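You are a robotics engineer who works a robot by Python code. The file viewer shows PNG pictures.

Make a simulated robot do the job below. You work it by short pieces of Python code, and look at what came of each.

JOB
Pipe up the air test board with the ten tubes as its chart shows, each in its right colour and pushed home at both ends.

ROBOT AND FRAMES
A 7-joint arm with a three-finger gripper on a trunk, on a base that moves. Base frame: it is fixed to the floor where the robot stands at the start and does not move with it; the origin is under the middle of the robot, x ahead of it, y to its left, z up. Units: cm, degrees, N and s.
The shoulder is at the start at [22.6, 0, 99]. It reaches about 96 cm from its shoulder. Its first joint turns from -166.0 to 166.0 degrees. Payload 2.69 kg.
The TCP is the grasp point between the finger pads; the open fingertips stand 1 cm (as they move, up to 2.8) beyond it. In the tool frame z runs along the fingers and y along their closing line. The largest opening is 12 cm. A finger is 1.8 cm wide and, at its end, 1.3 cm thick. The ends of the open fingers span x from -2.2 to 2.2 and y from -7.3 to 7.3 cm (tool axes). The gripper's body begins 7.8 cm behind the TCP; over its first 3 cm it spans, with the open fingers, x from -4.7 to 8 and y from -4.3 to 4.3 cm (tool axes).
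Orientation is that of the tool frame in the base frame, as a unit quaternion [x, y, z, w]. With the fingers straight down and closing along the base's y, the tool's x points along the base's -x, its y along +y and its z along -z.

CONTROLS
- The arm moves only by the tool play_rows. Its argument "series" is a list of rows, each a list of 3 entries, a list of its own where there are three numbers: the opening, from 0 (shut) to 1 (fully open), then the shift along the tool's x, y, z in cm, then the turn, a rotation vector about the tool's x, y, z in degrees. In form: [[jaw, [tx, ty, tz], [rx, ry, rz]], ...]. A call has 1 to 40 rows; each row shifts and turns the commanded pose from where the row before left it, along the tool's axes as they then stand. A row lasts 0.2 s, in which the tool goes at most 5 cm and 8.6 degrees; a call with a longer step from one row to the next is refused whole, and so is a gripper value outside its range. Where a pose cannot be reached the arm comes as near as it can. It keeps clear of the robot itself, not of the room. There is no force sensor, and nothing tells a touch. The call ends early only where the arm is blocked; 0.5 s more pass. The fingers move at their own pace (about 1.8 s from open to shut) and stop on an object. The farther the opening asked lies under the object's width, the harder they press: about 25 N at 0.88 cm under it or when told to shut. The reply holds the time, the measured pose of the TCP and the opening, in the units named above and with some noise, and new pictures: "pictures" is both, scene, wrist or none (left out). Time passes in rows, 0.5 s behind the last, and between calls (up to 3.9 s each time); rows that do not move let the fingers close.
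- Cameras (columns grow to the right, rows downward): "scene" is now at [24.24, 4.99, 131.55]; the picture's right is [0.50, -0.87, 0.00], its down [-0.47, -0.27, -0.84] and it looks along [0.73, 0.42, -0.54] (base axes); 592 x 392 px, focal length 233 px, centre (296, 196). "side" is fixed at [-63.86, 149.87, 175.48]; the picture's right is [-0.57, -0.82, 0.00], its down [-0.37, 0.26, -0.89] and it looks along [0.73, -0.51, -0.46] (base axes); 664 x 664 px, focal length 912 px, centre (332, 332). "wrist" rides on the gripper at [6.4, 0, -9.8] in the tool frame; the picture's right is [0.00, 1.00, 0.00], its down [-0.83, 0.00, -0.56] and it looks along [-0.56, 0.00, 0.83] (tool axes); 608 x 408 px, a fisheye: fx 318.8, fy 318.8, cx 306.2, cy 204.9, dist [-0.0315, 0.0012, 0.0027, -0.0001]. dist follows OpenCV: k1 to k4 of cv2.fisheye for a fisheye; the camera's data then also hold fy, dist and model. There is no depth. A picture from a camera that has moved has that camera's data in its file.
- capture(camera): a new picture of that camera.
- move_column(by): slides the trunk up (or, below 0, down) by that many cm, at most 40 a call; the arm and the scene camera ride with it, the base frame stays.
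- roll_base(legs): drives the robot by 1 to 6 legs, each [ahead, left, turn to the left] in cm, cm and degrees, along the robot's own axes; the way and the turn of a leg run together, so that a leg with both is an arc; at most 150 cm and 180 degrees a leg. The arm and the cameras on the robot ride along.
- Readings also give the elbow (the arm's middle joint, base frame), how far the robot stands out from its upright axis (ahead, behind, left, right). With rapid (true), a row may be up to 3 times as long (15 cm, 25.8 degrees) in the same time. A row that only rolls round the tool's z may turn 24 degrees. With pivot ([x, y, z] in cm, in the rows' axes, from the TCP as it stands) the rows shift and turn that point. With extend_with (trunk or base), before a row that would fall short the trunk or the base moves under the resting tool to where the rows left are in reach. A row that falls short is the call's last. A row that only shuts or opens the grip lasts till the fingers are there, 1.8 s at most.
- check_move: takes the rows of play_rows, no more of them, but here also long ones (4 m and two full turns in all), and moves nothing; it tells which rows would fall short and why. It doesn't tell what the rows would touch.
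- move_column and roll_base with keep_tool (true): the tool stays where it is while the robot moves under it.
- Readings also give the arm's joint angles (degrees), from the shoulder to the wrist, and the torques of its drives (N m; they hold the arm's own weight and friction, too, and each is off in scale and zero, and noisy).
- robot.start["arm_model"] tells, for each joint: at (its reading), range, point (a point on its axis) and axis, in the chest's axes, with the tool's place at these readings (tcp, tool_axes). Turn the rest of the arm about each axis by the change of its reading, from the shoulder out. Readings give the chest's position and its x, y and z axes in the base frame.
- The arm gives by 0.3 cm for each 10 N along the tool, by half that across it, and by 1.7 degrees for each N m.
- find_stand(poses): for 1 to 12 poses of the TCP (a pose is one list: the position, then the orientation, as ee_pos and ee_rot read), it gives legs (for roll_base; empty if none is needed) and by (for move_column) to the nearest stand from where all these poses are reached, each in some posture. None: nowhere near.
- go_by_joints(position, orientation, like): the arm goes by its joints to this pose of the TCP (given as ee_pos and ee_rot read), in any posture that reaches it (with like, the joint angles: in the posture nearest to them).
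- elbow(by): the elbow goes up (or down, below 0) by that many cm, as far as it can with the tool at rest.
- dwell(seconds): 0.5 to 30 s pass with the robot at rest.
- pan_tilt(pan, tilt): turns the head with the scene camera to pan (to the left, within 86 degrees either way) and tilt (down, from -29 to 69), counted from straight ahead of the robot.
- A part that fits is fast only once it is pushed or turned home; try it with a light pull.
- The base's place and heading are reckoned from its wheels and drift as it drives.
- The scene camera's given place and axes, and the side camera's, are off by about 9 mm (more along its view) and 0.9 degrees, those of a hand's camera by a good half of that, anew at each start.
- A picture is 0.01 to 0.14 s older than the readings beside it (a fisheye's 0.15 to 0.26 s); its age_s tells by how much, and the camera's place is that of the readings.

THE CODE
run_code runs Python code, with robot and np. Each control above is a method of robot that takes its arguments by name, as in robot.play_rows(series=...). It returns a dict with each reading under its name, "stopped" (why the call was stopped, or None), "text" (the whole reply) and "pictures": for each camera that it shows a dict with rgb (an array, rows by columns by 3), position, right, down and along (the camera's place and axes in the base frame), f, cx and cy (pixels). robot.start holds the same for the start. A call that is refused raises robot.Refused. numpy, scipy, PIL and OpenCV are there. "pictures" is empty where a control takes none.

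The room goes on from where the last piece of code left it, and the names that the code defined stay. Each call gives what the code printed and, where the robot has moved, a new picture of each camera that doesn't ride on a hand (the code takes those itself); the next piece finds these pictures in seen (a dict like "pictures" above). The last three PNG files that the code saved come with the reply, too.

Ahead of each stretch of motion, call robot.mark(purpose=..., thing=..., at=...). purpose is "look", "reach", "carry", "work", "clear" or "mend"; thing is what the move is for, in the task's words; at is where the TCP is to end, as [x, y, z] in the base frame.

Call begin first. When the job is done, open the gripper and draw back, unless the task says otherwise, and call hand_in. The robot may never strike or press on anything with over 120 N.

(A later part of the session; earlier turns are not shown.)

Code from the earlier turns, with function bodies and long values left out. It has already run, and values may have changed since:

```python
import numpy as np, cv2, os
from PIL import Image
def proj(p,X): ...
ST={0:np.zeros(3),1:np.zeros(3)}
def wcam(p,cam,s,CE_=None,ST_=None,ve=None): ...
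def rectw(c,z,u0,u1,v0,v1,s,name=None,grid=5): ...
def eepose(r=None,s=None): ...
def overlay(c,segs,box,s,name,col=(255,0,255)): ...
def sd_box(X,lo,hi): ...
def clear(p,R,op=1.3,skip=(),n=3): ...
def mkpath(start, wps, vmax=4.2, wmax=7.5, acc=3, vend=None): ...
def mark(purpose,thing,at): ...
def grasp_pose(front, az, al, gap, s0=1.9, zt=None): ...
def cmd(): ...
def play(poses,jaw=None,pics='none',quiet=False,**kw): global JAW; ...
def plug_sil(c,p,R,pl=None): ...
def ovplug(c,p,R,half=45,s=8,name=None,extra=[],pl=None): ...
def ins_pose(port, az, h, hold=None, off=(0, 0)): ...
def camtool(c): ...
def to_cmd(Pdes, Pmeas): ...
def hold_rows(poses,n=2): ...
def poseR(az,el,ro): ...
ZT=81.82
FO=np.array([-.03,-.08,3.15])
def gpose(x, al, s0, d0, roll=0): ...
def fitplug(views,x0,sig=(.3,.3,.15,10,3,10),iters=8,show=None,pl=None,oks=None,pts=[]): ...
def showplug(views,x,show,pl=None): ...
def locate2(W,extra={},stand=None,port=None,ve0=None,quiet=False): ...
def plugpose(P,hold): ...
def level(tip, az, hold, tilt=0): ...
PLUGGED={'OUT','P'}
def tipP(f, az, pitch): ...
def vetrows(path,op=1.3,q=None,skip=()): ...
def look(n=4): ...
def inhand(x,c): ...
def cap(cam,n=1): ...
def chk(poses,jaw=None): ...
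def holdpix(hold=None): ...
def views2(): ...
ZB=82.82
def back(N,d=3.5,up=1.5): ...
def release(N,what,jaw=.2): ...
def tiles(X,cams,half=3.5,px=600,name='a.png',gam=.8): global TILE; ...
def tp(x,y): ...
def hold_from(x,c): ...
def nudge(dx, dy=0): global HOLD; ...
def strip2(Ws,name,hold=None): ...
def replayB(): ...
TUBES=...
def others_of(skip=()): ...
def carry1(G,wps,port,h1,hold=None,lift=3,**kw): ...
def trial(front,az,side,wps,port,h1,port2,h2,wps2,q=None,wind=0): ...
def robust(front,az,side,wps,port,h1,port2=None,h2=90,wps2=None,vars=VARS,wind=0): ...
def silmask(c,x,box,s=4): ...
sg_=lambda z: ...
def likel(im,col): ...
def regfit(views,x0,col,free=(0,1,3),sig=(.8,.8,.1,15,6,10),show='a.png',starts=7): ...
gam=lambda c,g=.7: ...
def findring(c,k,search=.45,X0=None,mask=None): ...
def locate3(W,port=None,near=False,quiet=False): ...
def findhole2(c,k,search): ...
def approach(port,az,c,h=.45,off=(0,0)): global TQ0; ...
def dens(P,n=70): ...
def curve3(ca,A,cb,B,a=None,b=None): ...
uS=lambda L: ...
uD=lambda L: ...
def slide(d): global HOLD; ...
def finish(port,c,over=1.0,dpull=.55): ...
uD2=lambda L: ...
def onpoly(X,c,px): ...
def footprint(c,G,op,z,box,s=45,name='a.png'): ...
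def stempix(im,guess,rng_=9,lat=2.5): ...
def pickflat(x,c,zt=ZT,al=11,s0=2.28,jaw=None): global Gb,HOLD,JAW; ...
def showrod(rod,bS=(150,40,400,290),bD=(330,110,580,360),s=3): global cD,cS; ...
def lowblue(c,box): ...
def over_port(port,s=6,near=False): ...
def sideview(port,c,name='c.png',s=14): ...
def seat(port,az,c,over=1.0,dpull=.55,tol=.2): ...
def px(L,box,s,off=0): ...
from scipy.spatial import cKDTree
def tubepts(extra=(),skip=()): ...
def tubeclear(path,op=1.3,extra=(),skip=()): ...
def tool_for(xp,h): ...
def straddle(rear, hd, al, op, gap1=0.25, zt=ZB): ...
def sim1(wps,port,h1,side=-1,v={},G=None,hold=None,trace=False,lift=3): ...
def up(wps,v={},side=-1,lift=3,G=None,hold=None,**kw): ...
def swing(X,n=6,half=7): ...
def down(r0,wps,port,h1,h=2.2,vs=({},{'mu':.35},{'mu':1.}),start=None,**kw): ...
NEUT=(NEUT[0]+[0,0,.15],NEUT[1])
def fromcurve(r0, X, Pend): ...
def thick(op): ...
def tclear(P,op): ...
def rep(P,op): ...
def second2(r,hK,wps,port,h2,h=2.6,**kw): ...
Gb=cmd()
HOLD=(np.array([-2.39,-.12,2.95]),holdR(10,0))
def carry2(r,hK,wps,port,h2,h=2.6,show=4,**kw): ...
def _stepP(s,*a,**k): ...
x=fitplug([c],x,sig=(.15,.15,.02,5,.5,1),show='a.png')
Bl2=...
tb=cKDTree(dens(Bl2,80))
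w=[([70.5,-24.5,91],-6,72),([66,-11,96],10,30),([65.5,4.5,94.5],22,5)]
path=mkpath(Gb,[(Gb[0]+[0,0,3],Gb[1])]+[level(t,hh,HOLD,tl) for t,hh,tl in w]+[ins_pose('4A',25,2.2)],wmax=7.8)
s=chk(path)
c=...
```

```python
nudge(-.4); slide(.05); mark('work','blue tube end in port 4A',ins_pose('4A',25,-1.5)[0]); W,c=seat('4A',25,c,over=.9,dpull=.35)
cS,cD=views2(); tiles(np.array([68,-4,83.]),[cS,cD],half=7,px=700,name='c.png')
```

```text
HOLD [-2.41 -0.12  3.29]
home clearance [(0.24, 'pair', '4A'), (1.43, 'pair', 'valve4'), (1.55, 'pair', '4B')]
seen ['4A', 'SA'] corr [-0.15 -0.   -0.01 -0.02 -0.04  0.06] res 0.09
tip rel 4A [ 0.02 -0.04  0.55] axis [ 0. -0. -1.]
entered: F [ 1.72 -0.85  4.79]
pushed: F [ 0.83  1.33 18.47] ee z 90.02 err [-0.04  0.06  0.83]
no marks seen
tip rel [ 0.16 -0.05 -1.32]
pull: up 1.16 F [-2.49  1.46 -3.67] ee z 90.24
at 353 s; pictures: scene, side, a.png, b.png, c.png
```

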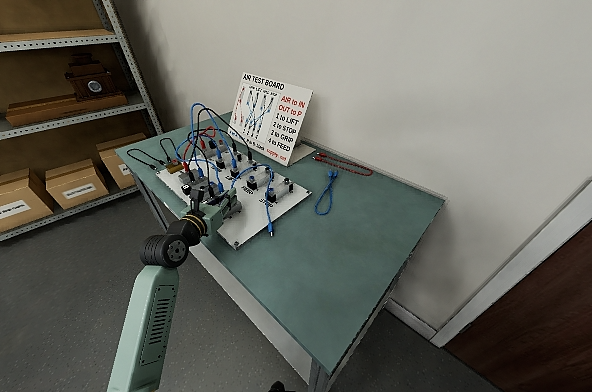

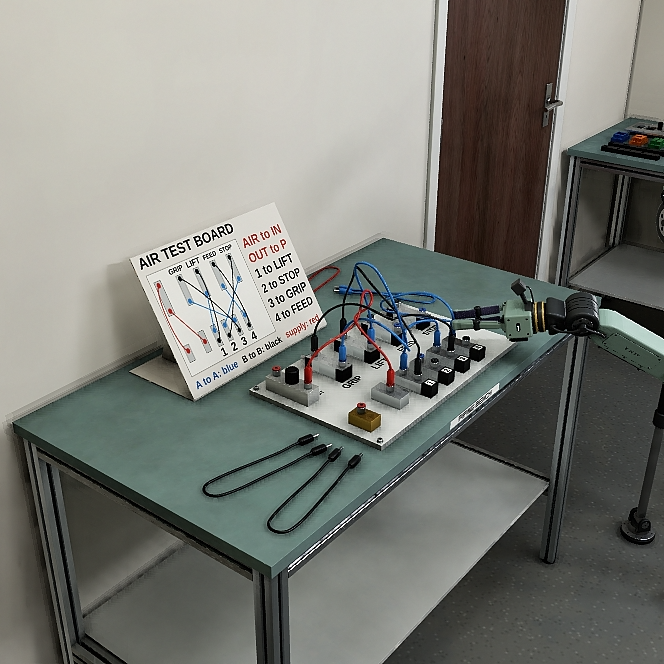

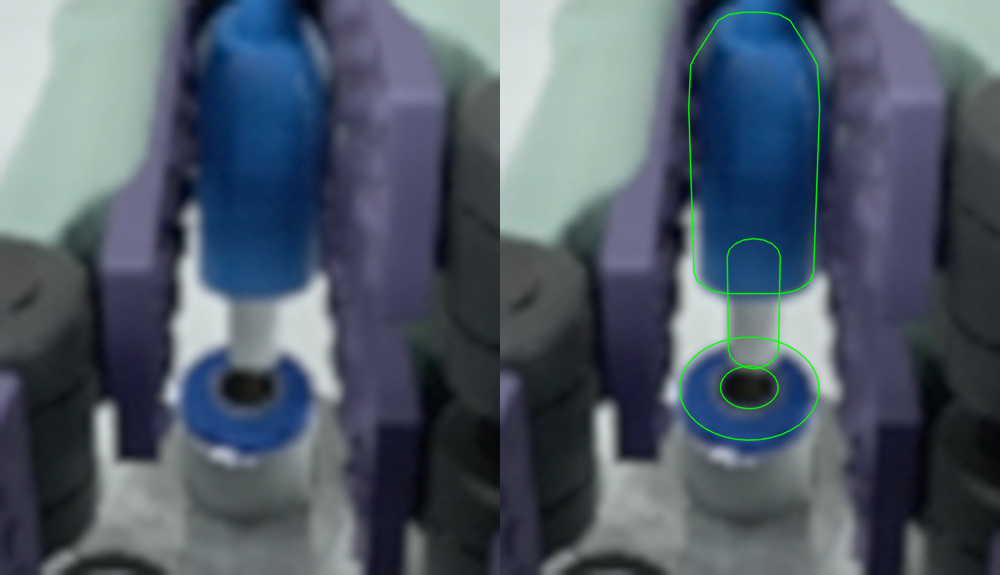

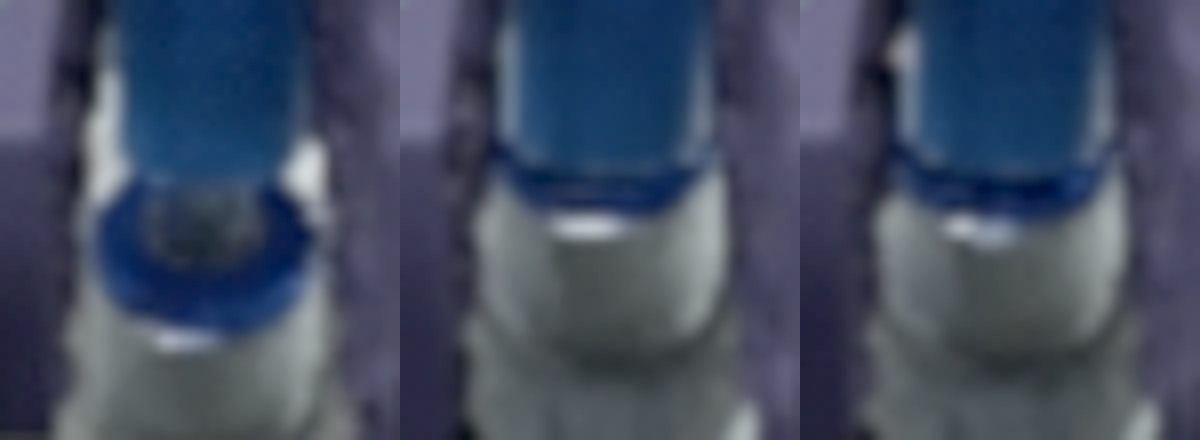

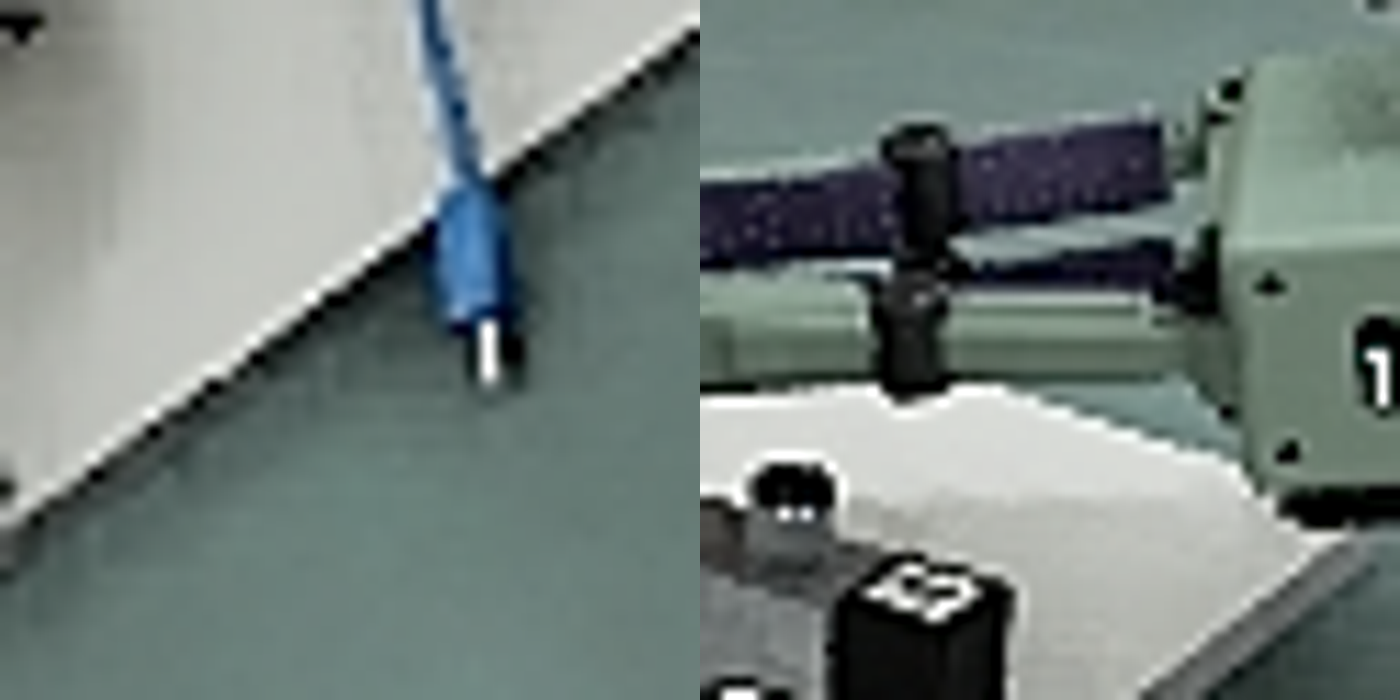

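```python
PLUGGED.add('4A'); xk=regfit([cS],[68.8,-4.8,ZT+.7,-115,15,0],'blue',free=(0,1,3),show='c.png')
N=(NEUT[0]+[0,0,.1],NEUT[1]); G=gpose(xk,10,2.35,.35); pre=(G[0]-G[1][:,2]*7,G[1]); print(clear(*G,op=2.3))
path=mkpath(N,[back(N),tipP([64.5,3,93],40,40),pre],wmax=7.8); vetrows(path,2.3); s=chk(path); print(s)
if s.startswith('every'):
    release(N,'blue tube end in port 4A',.19); mark('reach','free end of the blue tube from 4A',G[0]); play(hold_rows(path),.19)
    W,c=look(3); c,o=locate2(W); Image.fromarray(W['rgb']).save('b.png'); cS,cD=views2(); tiles(np.array([69.3,-3.5,83.]),[c,cS,cD],half=3.5,px=550,name='a.png')
```

```text
region fit [  70.86   -4.56   82.52 -127.51   15.      0.  ] score 10.8
[(-0.11, 'single', 'board'), (0.78, 'pair', 'table'), (7.18, 'pair', 'cylS')]
  end q [-52.  84.  67. 105.  94. 111. -55.] psi 109 min margin 3.9 max step 13 arm (10.8, 'table') err 0.01
  rows 15 hand ((0.3, 'single', '4Aplug'), 0) psi [138, 138, 138, 135, 132, 128, 124, 120, 116, 114, 112, 110, 110, 109, 109]
every row is in reach
t 357.3 tcp [71.82 -3.18 92.85] err [-0.02  0.23 -0.05] rot err [-0.02 -0.23  0.33] open 2.27 
   q [-56.5, 97.1, 77.0, 104.1, 83.8, 98.0, -54.5] psi 92 cz 103.66 tq [-0.93, 15.46, -11.26, -0.18, 0.3, -0.32, -0.16]
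no marks seen
at 357 s; pictures: scene, side, c.png, b.png, a.png
```

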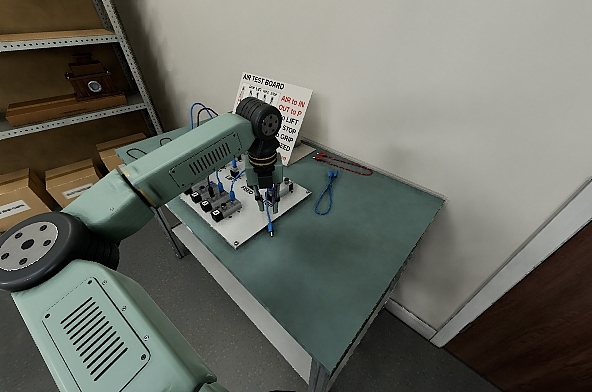

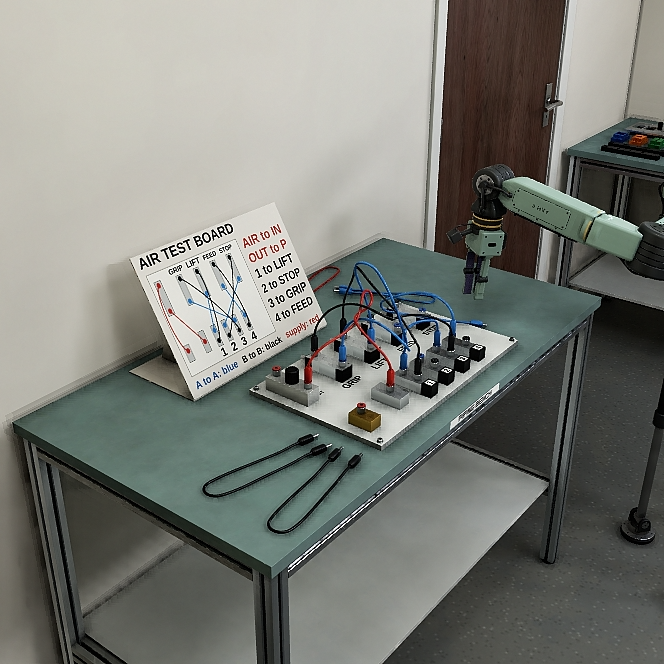

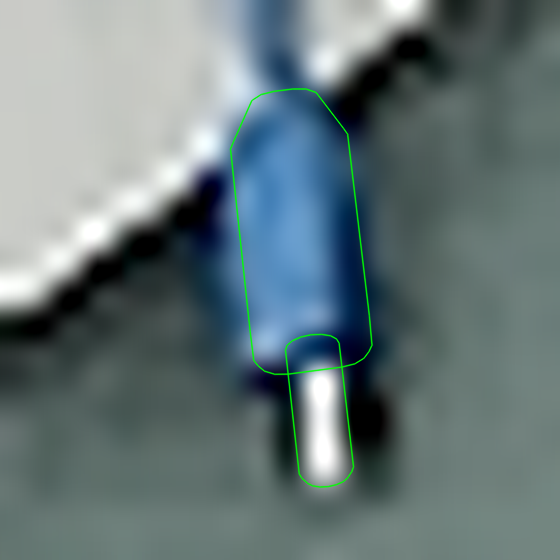

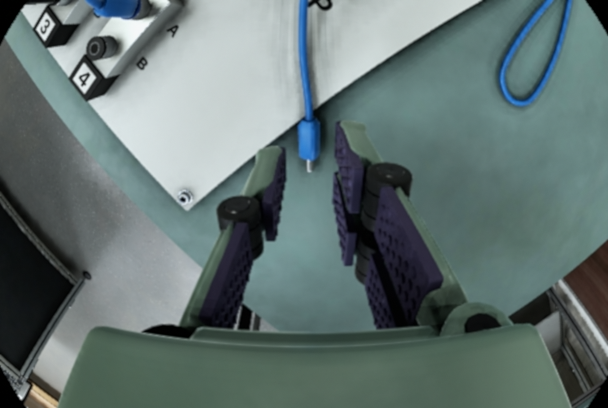

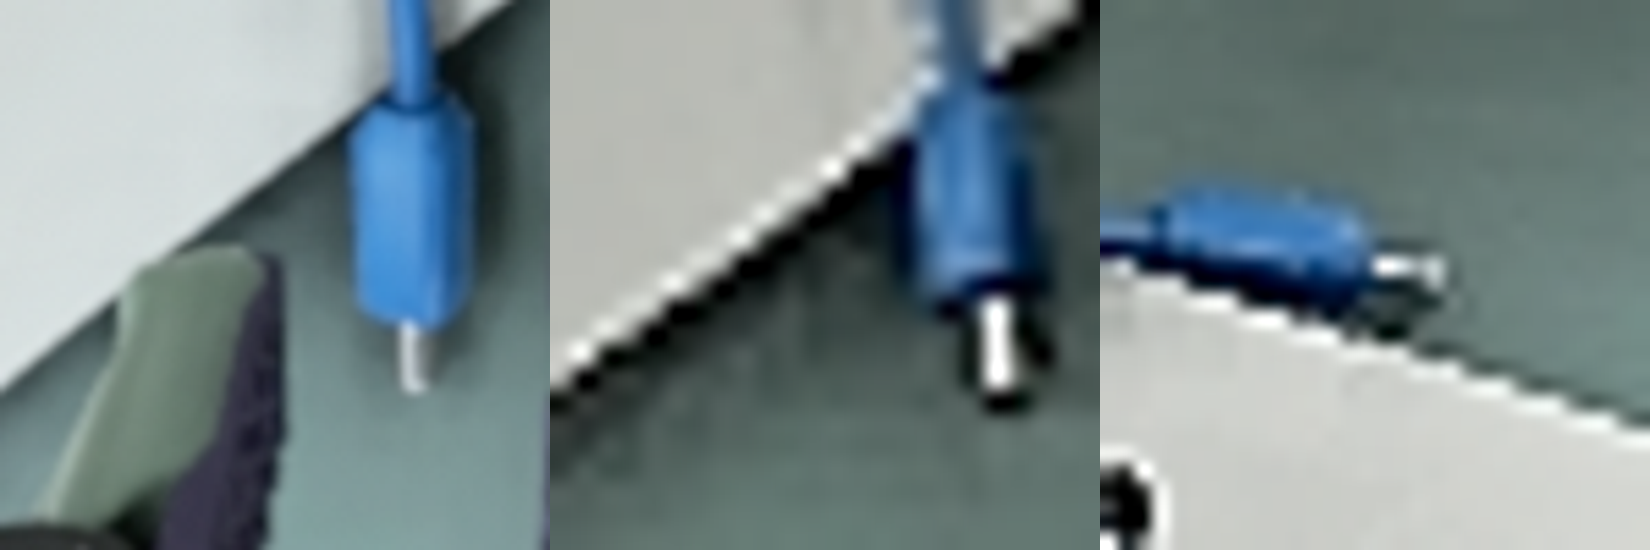

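```python
pts=[(c,tp(415,108)[1],-2.85,1.),(cS,tp(965,85)[1],-2.85,.7),(cD,tp(1150,225)[1],-2.85,.7),(c,tp(413,378)[1],1.5,1.),(cS,tp(998,385)[1],1.5,.7),(cD,tp(1448,275)[1],1.5,.7)]
x=fitplug([c],[70.8,-4.6,82.6,-128,12,45],sig=(.4,.4,.15,8,8,10),pts=pts); showplug([c,cS,cD],x,'a.png'); Rp=poseR(*x[3:]); print('tip',x[:3]+Rp[:,0]*1.5,'rear',x[:3]-Rp[:,0]*2.85)
for roll in(-30,-20,-10,0,10):
    G=gpose(x,10,2.3,.35,roll); X=thick(2.1)@G[1].T+G[0]; print(roll,'board %.2f table %.2f'%(sd_box(X,[59.9,-2.1,70],[92,50,ZB]).min(),X[:,2].min()-ZT))
rectw(gam(c),ZB,66,78,-8,3,60,'b.png',1);
```

```text
plug [  70.48   -4.81   82.66 -127.71   17.16   44.  ] +- [0.03 0.04 0.08 1.01 1.7  8.2 ]
tip [69.6  -5.94 82.22] rear [72.14 -2.65 83.51]
-30 board -0.07 table -0.21
-20 board 0.09 table 0.15
-10 board 0.27 table 0.52
0 board 0.17 table 0.91
10 board -0.20 table 0.69
at 357 s; pictures: a.png, b.png
```

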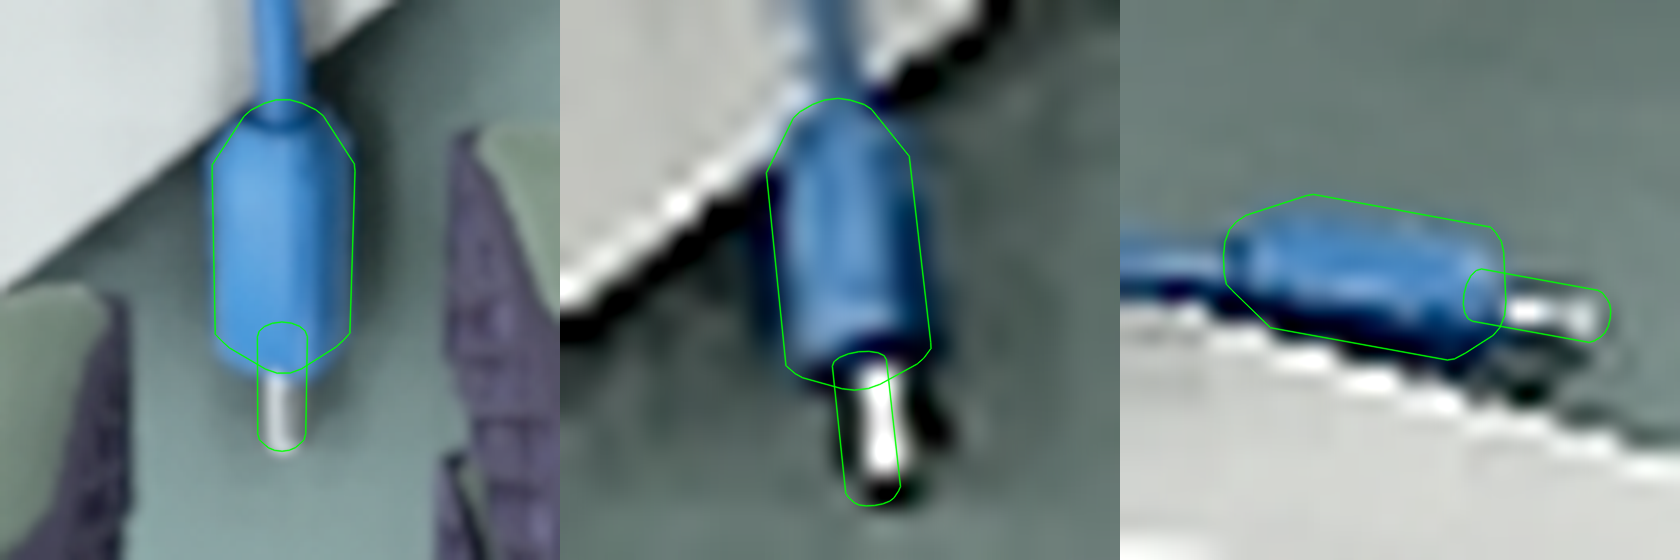

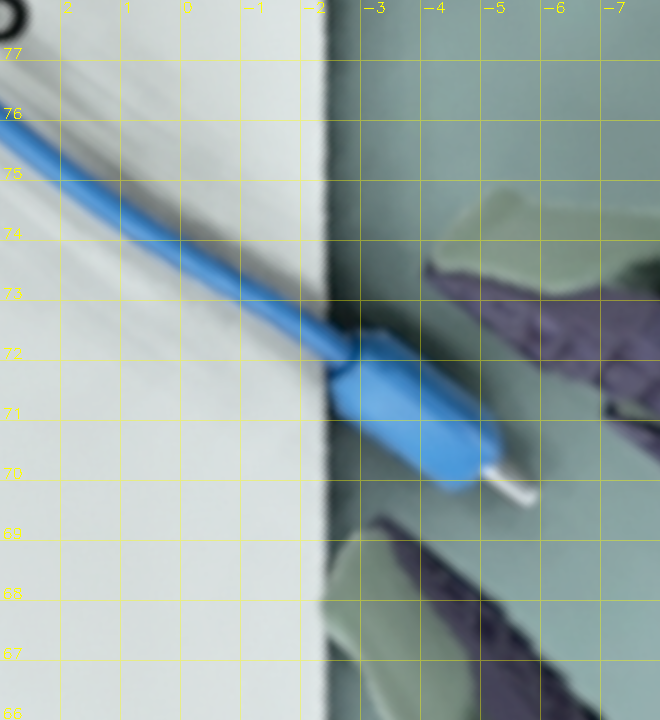

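```python
G=gpose(x,10,2.35,.45,-7); X=thick(2.2)@G[1].T+G[0]; print('board %.2f table %.2f'%(sd_box(X,[59.9,-2.4,70],[92,50,ZB]).min(),X[:,2].min()-ZT))
Gc=to_cmd(G,camtool(c)); Gc=(Gc[0],G[1]); play(hold_rows(mkpath(cmd(),[(Gc[0]-Gc[1][:,2]*3,Gc[1]),Gc],vmax=2.6,vend=7)))
Wa,ca=look(3); xa=fitplug([ca],x,sig=(.2,.2,.03,4,2,6),show='a.png'); inhand(xa,ca)
```

```text
board 0.17 table 0.56
t 359.4 tcp [72.18 -3.37 86.2 ] err [-0.02  0.12  0.08] rot err [ 0.15 -0.1   0.29] open 2.27 
   q [-54.3, 95.8, 85.8, 107.9, 92.7, 94.7, -60.5] psi 88 cz 103.66 tq [-1.0, 15.2, -11.03, 0.33, 0.34, 0.03, -0.26]
plug [  70.51   -4.86   82.67 -129.     16.66   42.95] +- [0.04 0.04 0.03 1.5  1.83 5.19]
in hand: front [-2.46 -0.11  3.23] lean 9.9 yaw -1.0 s0 2.41
at 359 s; pictures: scene, side, a.png
```

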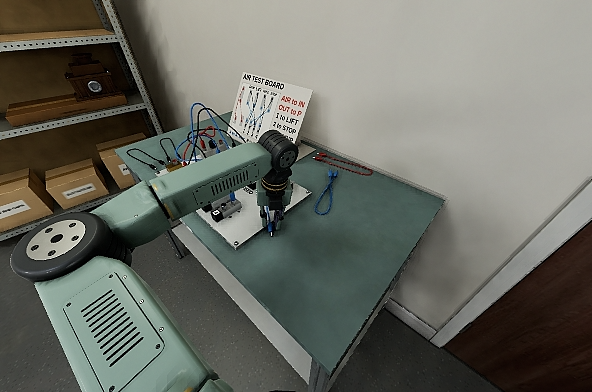

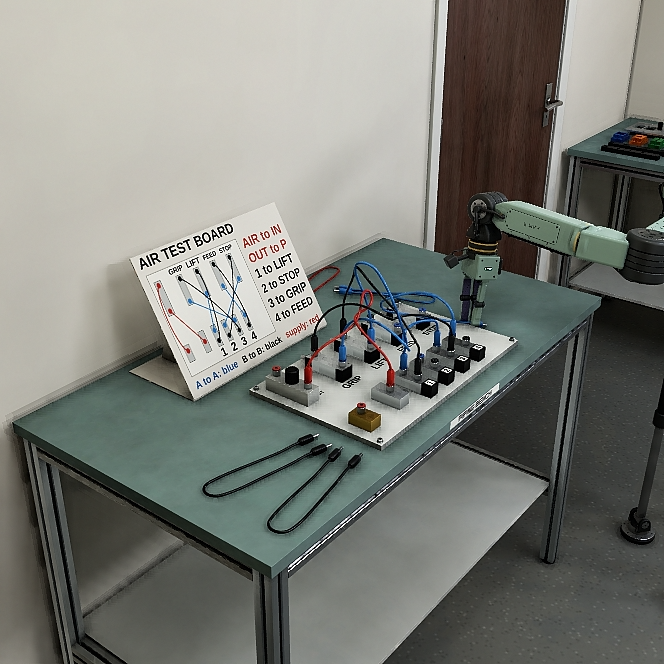

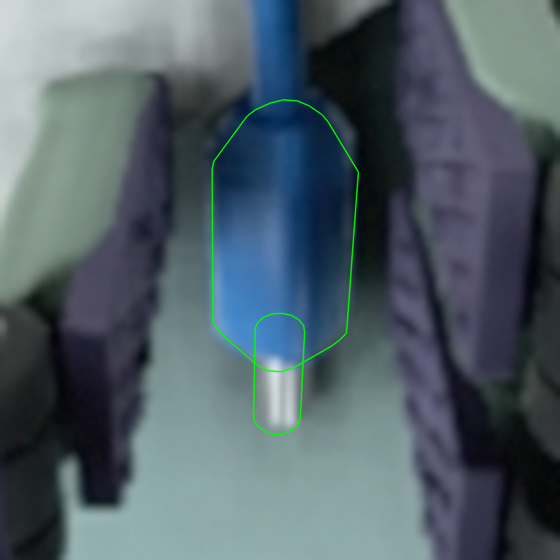

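```python
C=cmd(); N=(C[0]+C[1][:,2]*.12,C[1]); play([N,N],[.16,0]); Wb,cb=look(4); Gb=cmd(); P=camtool(cb); h0=hold_from(xa,cb); print(h0[0]); h0=(h0[0]*[1,0,1]+[0,-.1,0],h0[1])
ob=stempix(cb['rgb'],holdpix(h0)['front']); print(ob,holdpix(h0)); Image.fromarray(ovplug(gam(cb),*plugpose(P,h0),55,7)).save('a.png')
```

```text
t 360.3 tcp [72.23 -3.51 86.25] err [ 0.03 -0.04  0.24] rot err [-0.02 -0.07  0.44] open 0.0 
   q [-54.3, 95.8, 85.7, 108.0, 92.7, 94.7, -60.5] psi 88 cz 103.67 tq [-2.44, 14.82, -8.33, -0.35, 0.67, 0.35, -0.14]
[-2.46 -0.23  3.51]
{'front': array([311.06, 202.69]), 'tip': array([311.06, 214.44])} {'tip': array([308.33, 221.63]), 'front': array([308.56, 207.69]), 'rim': array([309.06, 159.09])}
at 360 s; pictures: scene, side, a.png
```

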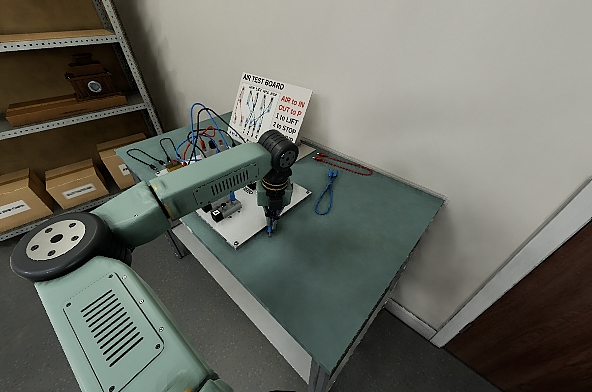

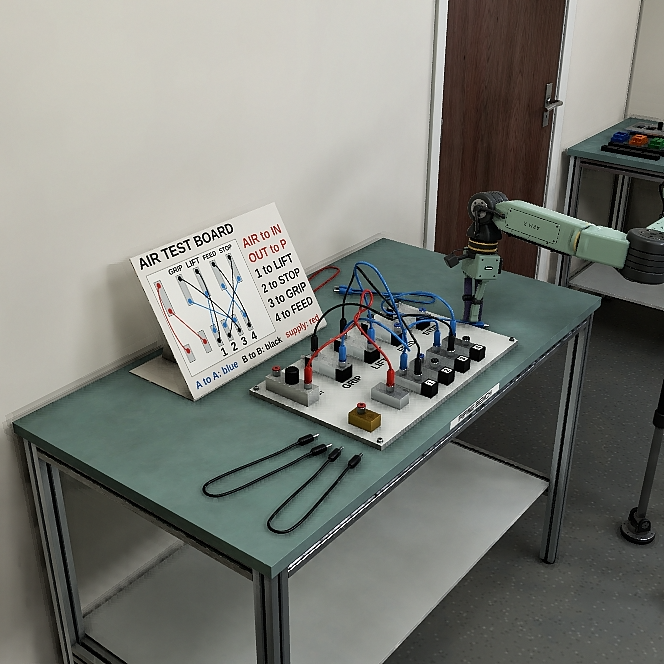

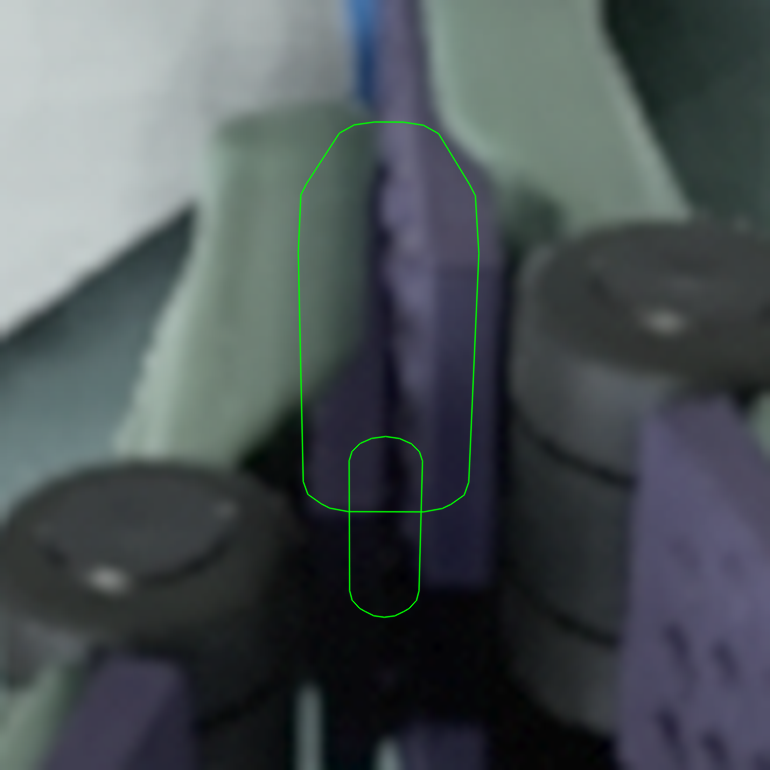

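```python
mark('mend','free end of the blue tube from 4A',cmd()[0]); C=cmd(); play(hold_rows([(C[0]+[0,0,.5],C[1])],1),.2)
W,c=look(4); Image.fromarray(W['rgb']).save('b.png'); cS,cD=wcam(cap('scene',5),'scene',max(ST)),wcam(cap('side',5),'side',0); tiles(np.array([71,-4,82.6]),[c,cS,cD],half=3.5,px=550,name='a.png')
```

```text
t 361.0 tcp [72.19 -3.41 86.55] err [-0.02  0.06  0.04] rot err [-0.01 -0.07  0.28] open 2.4 
   q [-54.5, 96.0, 85.4, 108.0, 92.4, 94.8, -60.3] psi 88 cz 103.65 tq [-0.32, 16.01, -11.23, 0.26, 0.34, 0.17, -0.25]
at 361 s; pictures: scene, side, b.png, a.png
```

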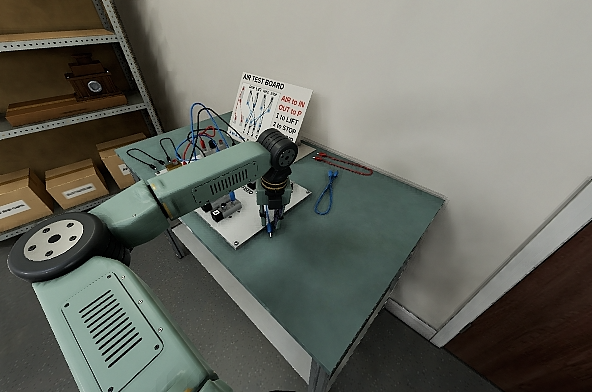

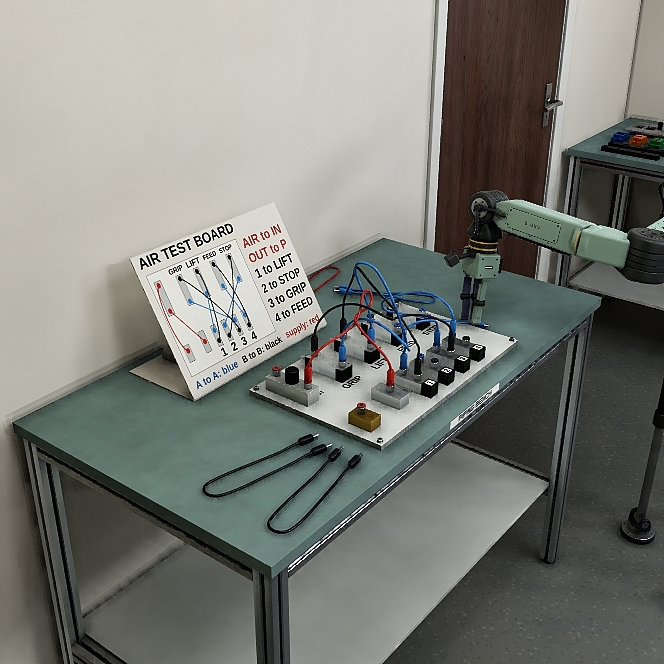

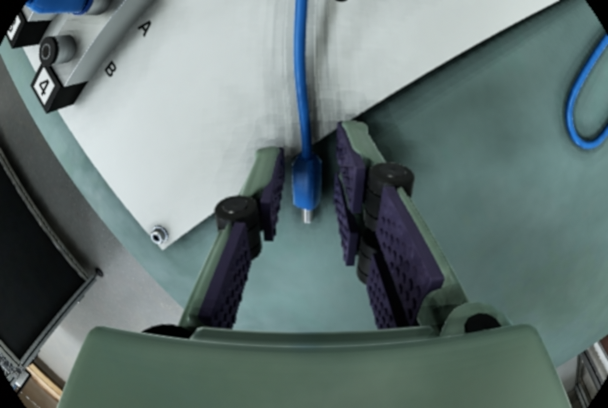

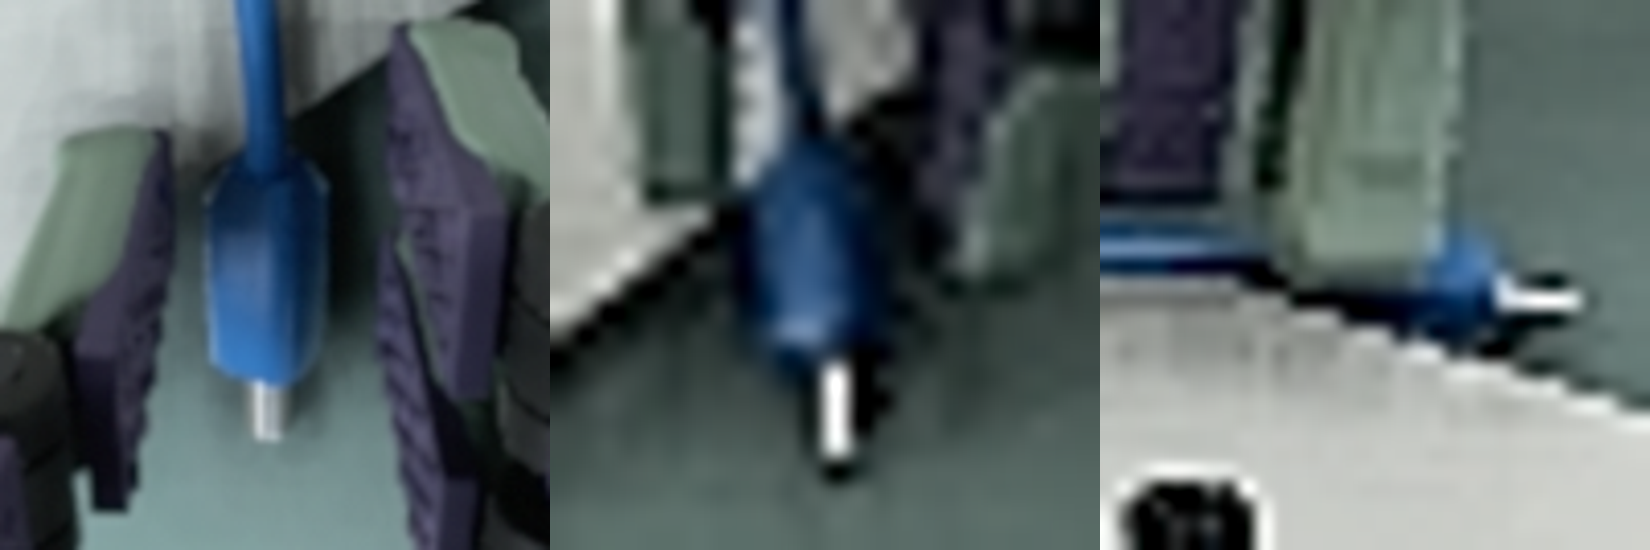

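```python
pts=[(c,tp(262,170)[1],-2.85,1.),(cS,tp(812,135)[1],-2.85,.7),(c,tp(266,428)[1],1.5,1.),(cS,tp(838,462)[1],1.5,.7),(cD,tp(1580,300)[1],1.5,.7)]
x=fitplug([c],[70.5,-4.9,82.55,-128,12,35],sig=(.4,.4,.15,8,8,10),pts=pts); Rp=poseR(*x[3:]); print('tip',x[:3]+Rp[:,0]*1.5,'rear',x[:3]-Rp[:,0]*2.85); inhand(x,c)
P=camtool(c); h=1.2
def fing(P,h):
    return [P[0]+(FO+np.array([[x0,y0,0],[x1,y0,0],[x1,y1,0],[x0,y1,0],[x0,y0,0]]))@P[1].T for x0,x1,y0,y1 in[(-2.2,-.4,h,h+1.25),(.4,2.2,h,h+1.25),(-.9,.9,-h-1.25,-h)]]
ims=[]
for cc in(c,cS,cD):
    q=np.round(proj(cc,x[:3]-Rp[:,0]*1.5)).astype(int); hh=int(3.5*cc['f']/np.linalg.norm(x[:3]-cc['position'])); ims.append(cv2.resize(overlay(gam(cc),plug_sil(cc,x[:3],Rp)+fing(P,h),(q[0]-hh,q[1]-hh,q[0]+hh,q[1]+hh),560/(2*hh),None,(0,255,0)),(560,560)))
Image.fromarray(np.hstack(ims)).save('a.png')
```

```text
plug [  70.26   -4.76   82.61 -127.59   16.41   32.1 ] +- [0.04 0.04 0.08 0.84 1.48 7.98]
tip [69.38 -5.9  82.19] rear [71.93 -2.59 83.42]
in hand: front [-2.65 -0.21  3.63] lean 9.3 yaw 0.4 s0 2.67
at 361 s; pictures: a.png
```

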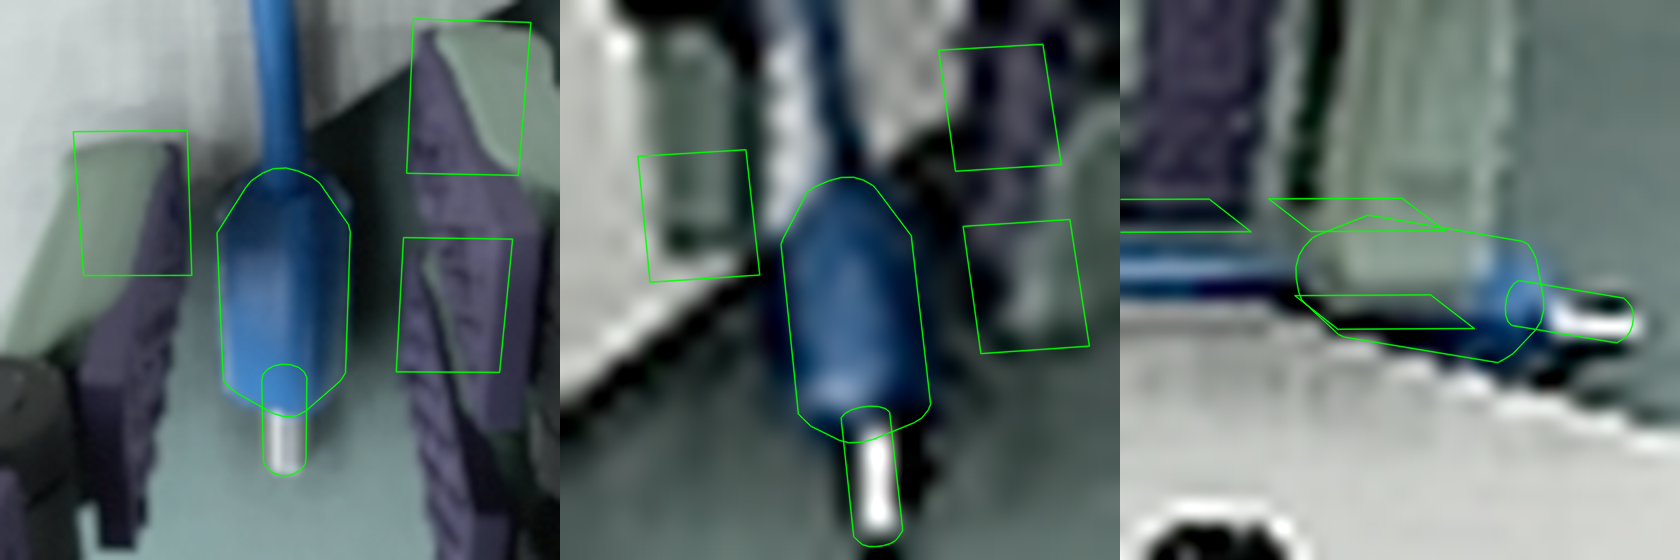

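```python
Pc=camtool(c); off=cmd()[0]-Pc[0]; off[2]=0; op=2.4
G1=gpose(x,12,2.3,.4,-4); G1=(G1[0]+G1[1][:,1]*.42,G1[1]); G2=(G1[0]+[.6,-1.85,-.05],G1[1]); f3=x[:3]+[.7,-2.3,0]; G3=grasp_pose(f3,x[3],10,.06,2.3); G3=(G3[0]+G3[1][:,1]*.5,G3[1])
path=mkpath(Pc,[G1,G2,G3],vmax=.9,wmax=4,acc=2,vend=3)
for P in path: X=thick(op)@P[1].T+P[0]; print(np.round(P[0]+P[1]@FO,2),'board %.2f table %.2f'%(sd_box(X,[59.9,-2.4,70],[92,50,ZB]).min(),X[:,2].min()-ZT))
if min(sd_box(thick(op)@P[1].T+P[0],[59.9,-2.4,70],[92,50,ZB]).min() for P in path)>-.02:
    play(hold_rows([(P[0]+off,P[1]) for P in path]),.2); W,c=look(4); Image.fromarray(W['rgb']).save('b.png'); cS,cD=views2(); tiles(f3+[.8,1,0],[c,cS,cD],half=3.5,px=550,name='a.png')
```

```text
[71.95 -2.89 83.26] board 0.47 table 0.93
[71.99 -3.11 82.88] board 0.15 table 0.72
[72.18 -3.91 82.83] board 0.17 table 0.67
[72.43 -4.7  82.82] board 0.26 table 0.66
[72.76 -5.1  82.69] board 0.49 table 0.63
[72.82 -5.25 82.55] board 0.63 table 0.58
[72.82 -5.38 82.42] board 0.71 table 0.36
[72.8  -5.47 82.33] board 0.73 table 0.19
[72.77 -5.52 82.28] board 0.75 table 0.10
[72.76 -5.54 82.26] board 0.75 table 0.06
t 363.8 tcp [73.24 -5.17 85.33] err [-0.05  0.05 -0.03] rot err [-0.05  0.13 -0.02] open 2.4 
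   q [-49.3, 95.3, 87.6, 94.7, 76.7, 98.1, -52.2] psi 88 cz 103.36 tq [-1.01, 17.08, -11.34, 0.58, -0.33, 0.04, -0.15]
at 364 s; pictures: scene, side, b.png, a.png
```

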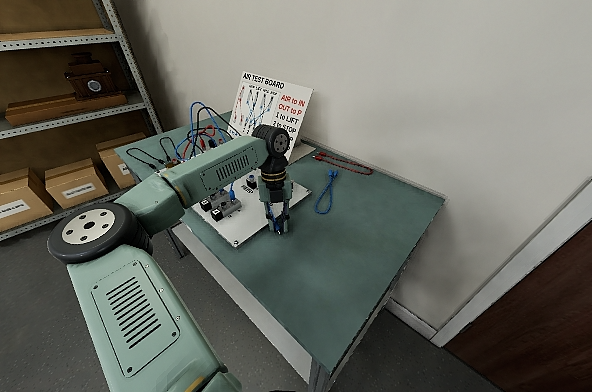

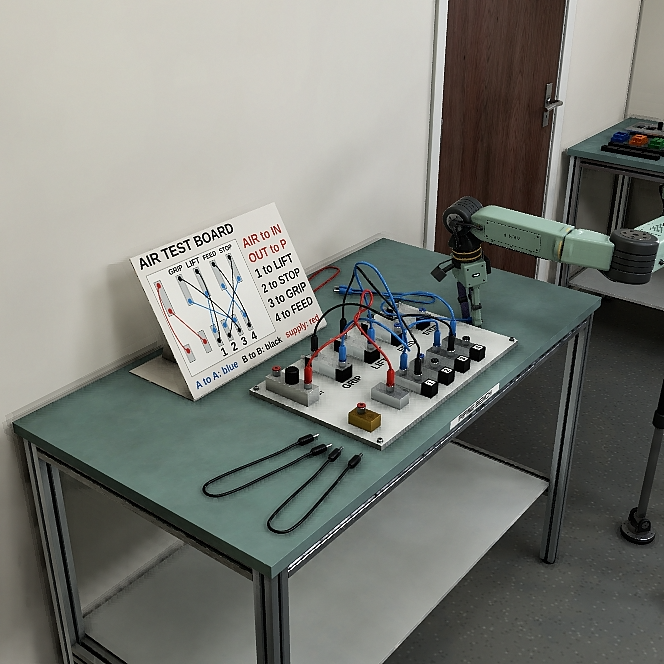

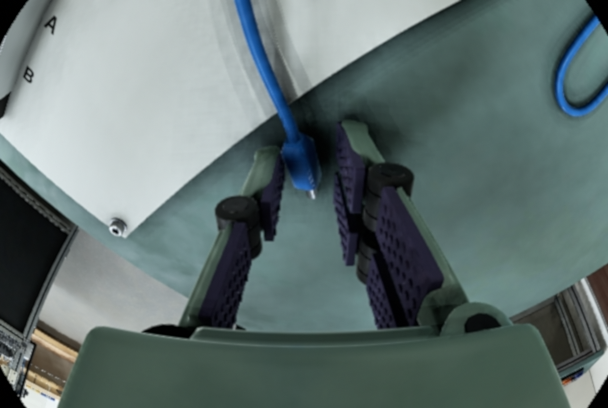

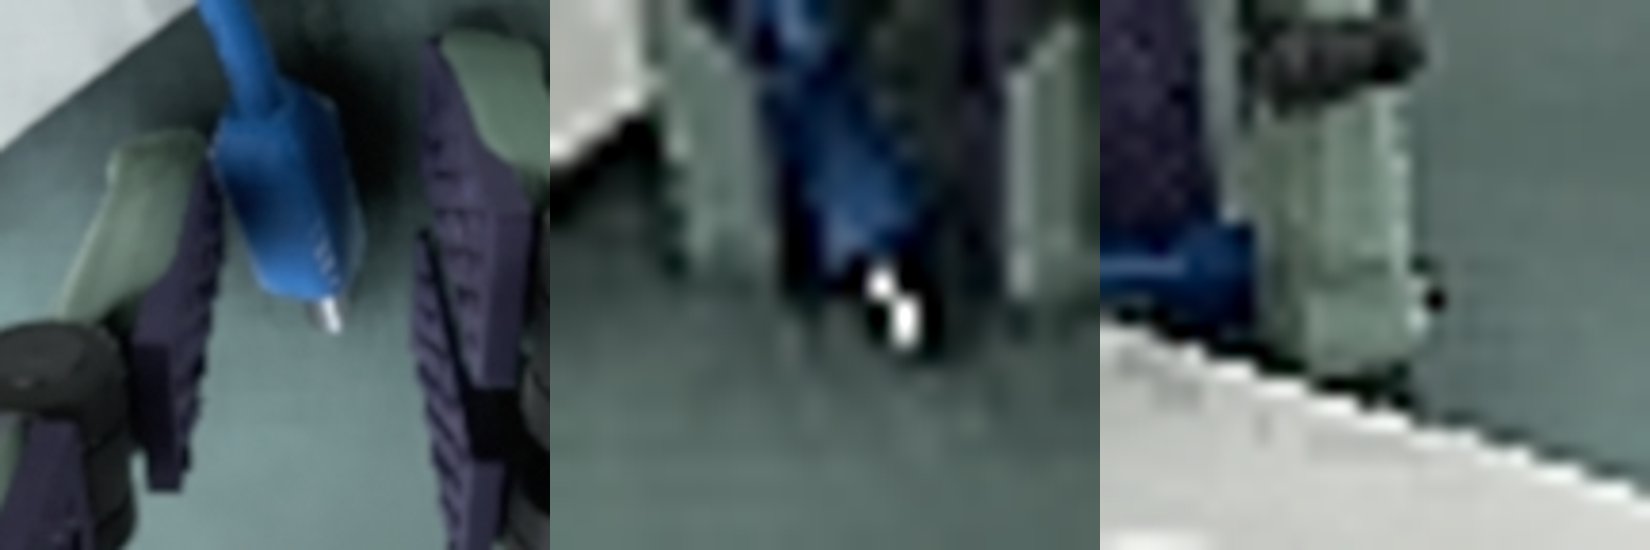

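```python
pts=[(c,tp(257,102)[1],-2.85,1.),(cS,tp(800,70)[1],-2.85,1.),(cD,tp(1195,268)[1],-2.85,.7),(c,tp(328,322)[1],1.5,1.),(cS,tp(908,335)[1],1.5,.7),(cD,tp(1432,310)[1],1.5,1.)]
x=fitplug([c],[71.6,-6.3,82.6,-112,17,32],sig=(.6,.6,.15,8,8,10),pts=pts); Rp=poseR(*x[3:]); print('tip',x[:3]+Rp[:,0]*1.5,'rear',x[:3]-Rp[:,0]*2.85); inhand(x,c); showplug([c,cS,cD],x,'a.png')
for roll in(0,10,20):
  for d0 in(.5,.7):
    G=gpose(x,10,2.25,d0,roll); G=(G[0]+G[1][:,1]*.3,G[1]); X=thick(2.2)@G[1].T+G[0]; print(roll,d0,'board %.2f table %.2f'%(sd_box(X,[59.9,-2.4,70],[92,50,ZB]).min(),X[:,2].min()-ZT))
```

```text
plug [  72.29   -6.08   82.57 -116.11   13.45   29.82] +- [0.04 0.05 0.07 0.72 1.04 6.01]
tip [71.65 -7.39 82.22] rear [73.51 -3.59 83.23]
in hand: front [-0.77 -0.21  2.71] lean 23.2 yaw 12.2 s0 0.46
0 0.5 board -0.12 table 0.65
0 0.7 board -0.16 table 0.46
10 0.5 board -0.16 table 0.38
10 0.7 board -0.18 table 0.19
20 0.5 board -0.19 table 0.05
20 0.7 board -0.23 table -0.13
at 364 s; pictures: a.png
```

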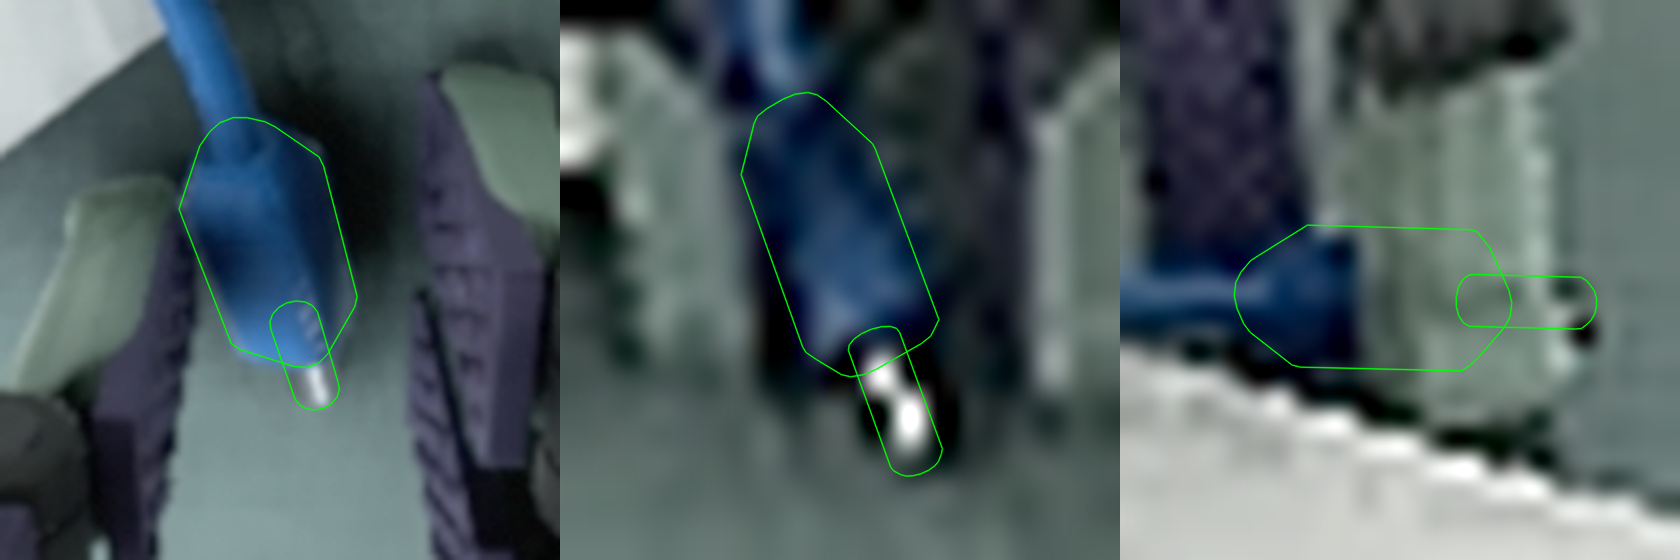

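```python
Pc=camtool(c); off=cmd()[0]-Pc[0]; off[2]=0; op=2.4
def cage(xx,al,s0,d0,roll): G=gpose(np.array(xx),al,s0,d0,roll); return G[0]+G[1][:,1]*.45,G[1]
xt=np.array([74.64,-6.94,82.57,-104,13.5,30]); path=mkpath(Pc,[cage([73.45,-6.56,82.57,-110,13.5,0],16,1.25,.55,6),cage(xt,10,2.35,.6,12)],vmax=1.0,wmax=4.5,acc=2,vend=3)
for P in path: X=thick(op)@P[1].T+P[0]; print(np.round(P[0]+P[1]@FO,2),'board %.2f table %.2f'%(sd_box(X,[59.9,-2.4,70],[92,50,ZB]).min(),X[:,2].min()-ZT))
if min(min(sd_box(thick(op)@P[1].T+P[0],[59.9,-2.4,70],[92,50,ZB]).min(),(thick(op)@P[1].T+P[0])[:,2].min()-ZT) for P in path[1:])>0:
    play(hold_rows([(P[0]+off,P[1]) for P in path]),.2); W,c=look(4); Image.fromarray(W['rgb']).save('b.png'); cS,cD=views2(); tiles(xt[:3]+[.3,1.2,0],[c,cS,cD],half=3.5,px=550,name='a.png')
```

```text
[72.84 -5.65 82.03] board 0.83 table -0.16
[73.04 -5.64 82.08] board 0.93 table -0.05
[73.36 -5.62 82.16] board 1.04 table 0.11
[73.76 -5.57 82.25] board 1.14 table 0.20
[74.23 -5.5  82.34] board 1.22 table 0.25
[74.78 -5.34 82.45] board 1.19 table 0.30
[75.3  -5.04 82.55] board 0.90 table 0.28
[75.64 -4.83 82.61] board 0.68 table 0.26
[75.77 -4.75 82.64] board 0.61 table 0.26
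at 364 s; pictures: none, as the robot has not moved
```

```python
P0=(cmd()[0]-off,cmd()[1]); path=mkpath(P0,[cage([73.45,-6.56,82.57,-110,13.5,0],16,1.25,.55,6),cage(xt,10,2.35,.65,12)],vmax=1.0,wmax=4.5,acc=2,vend=3)
m=min(min(sd_box(thick(op)@P[1].T+P[0],[59.9,-2.4,70],[92,50,ZB]).min(),(thick(op)@P[1].T+P[0])[:,2].min()-ZT) for P in path); print(m)
if m>0:
    play(hold_rows([(P[0]+off,P[1]) for P in path]),.2); W,c=look(4); Image.fromarray(W['rgb']).save('b.png'); cS,cD=views2(); tiles(xt[:3]+[.3,1.2,0],[c,cS,cD],half=3.5,px=550,name='a.png'); print(camtool(c)[0]-eepose()[0])
```

```text
0.07442440710367748
t 366.8 tcp [75.25 -4.68 85.62] err [-0.03  0.05 -0.07] rot err [ 0.24 -0.04  0.36] open 2.4 
   q [-58.0, 93.6, 85.0, 107.2, 85.9, 81.8, -76.3] psi 90 cz 103.36 tq [-0.78, 15.78, -11.47, -0.19, 0.13, -0.35, -0.1]
[-0.1  -0.07 -0.02]
at 367 s; pictures: scene, side, b.png, a.png
```

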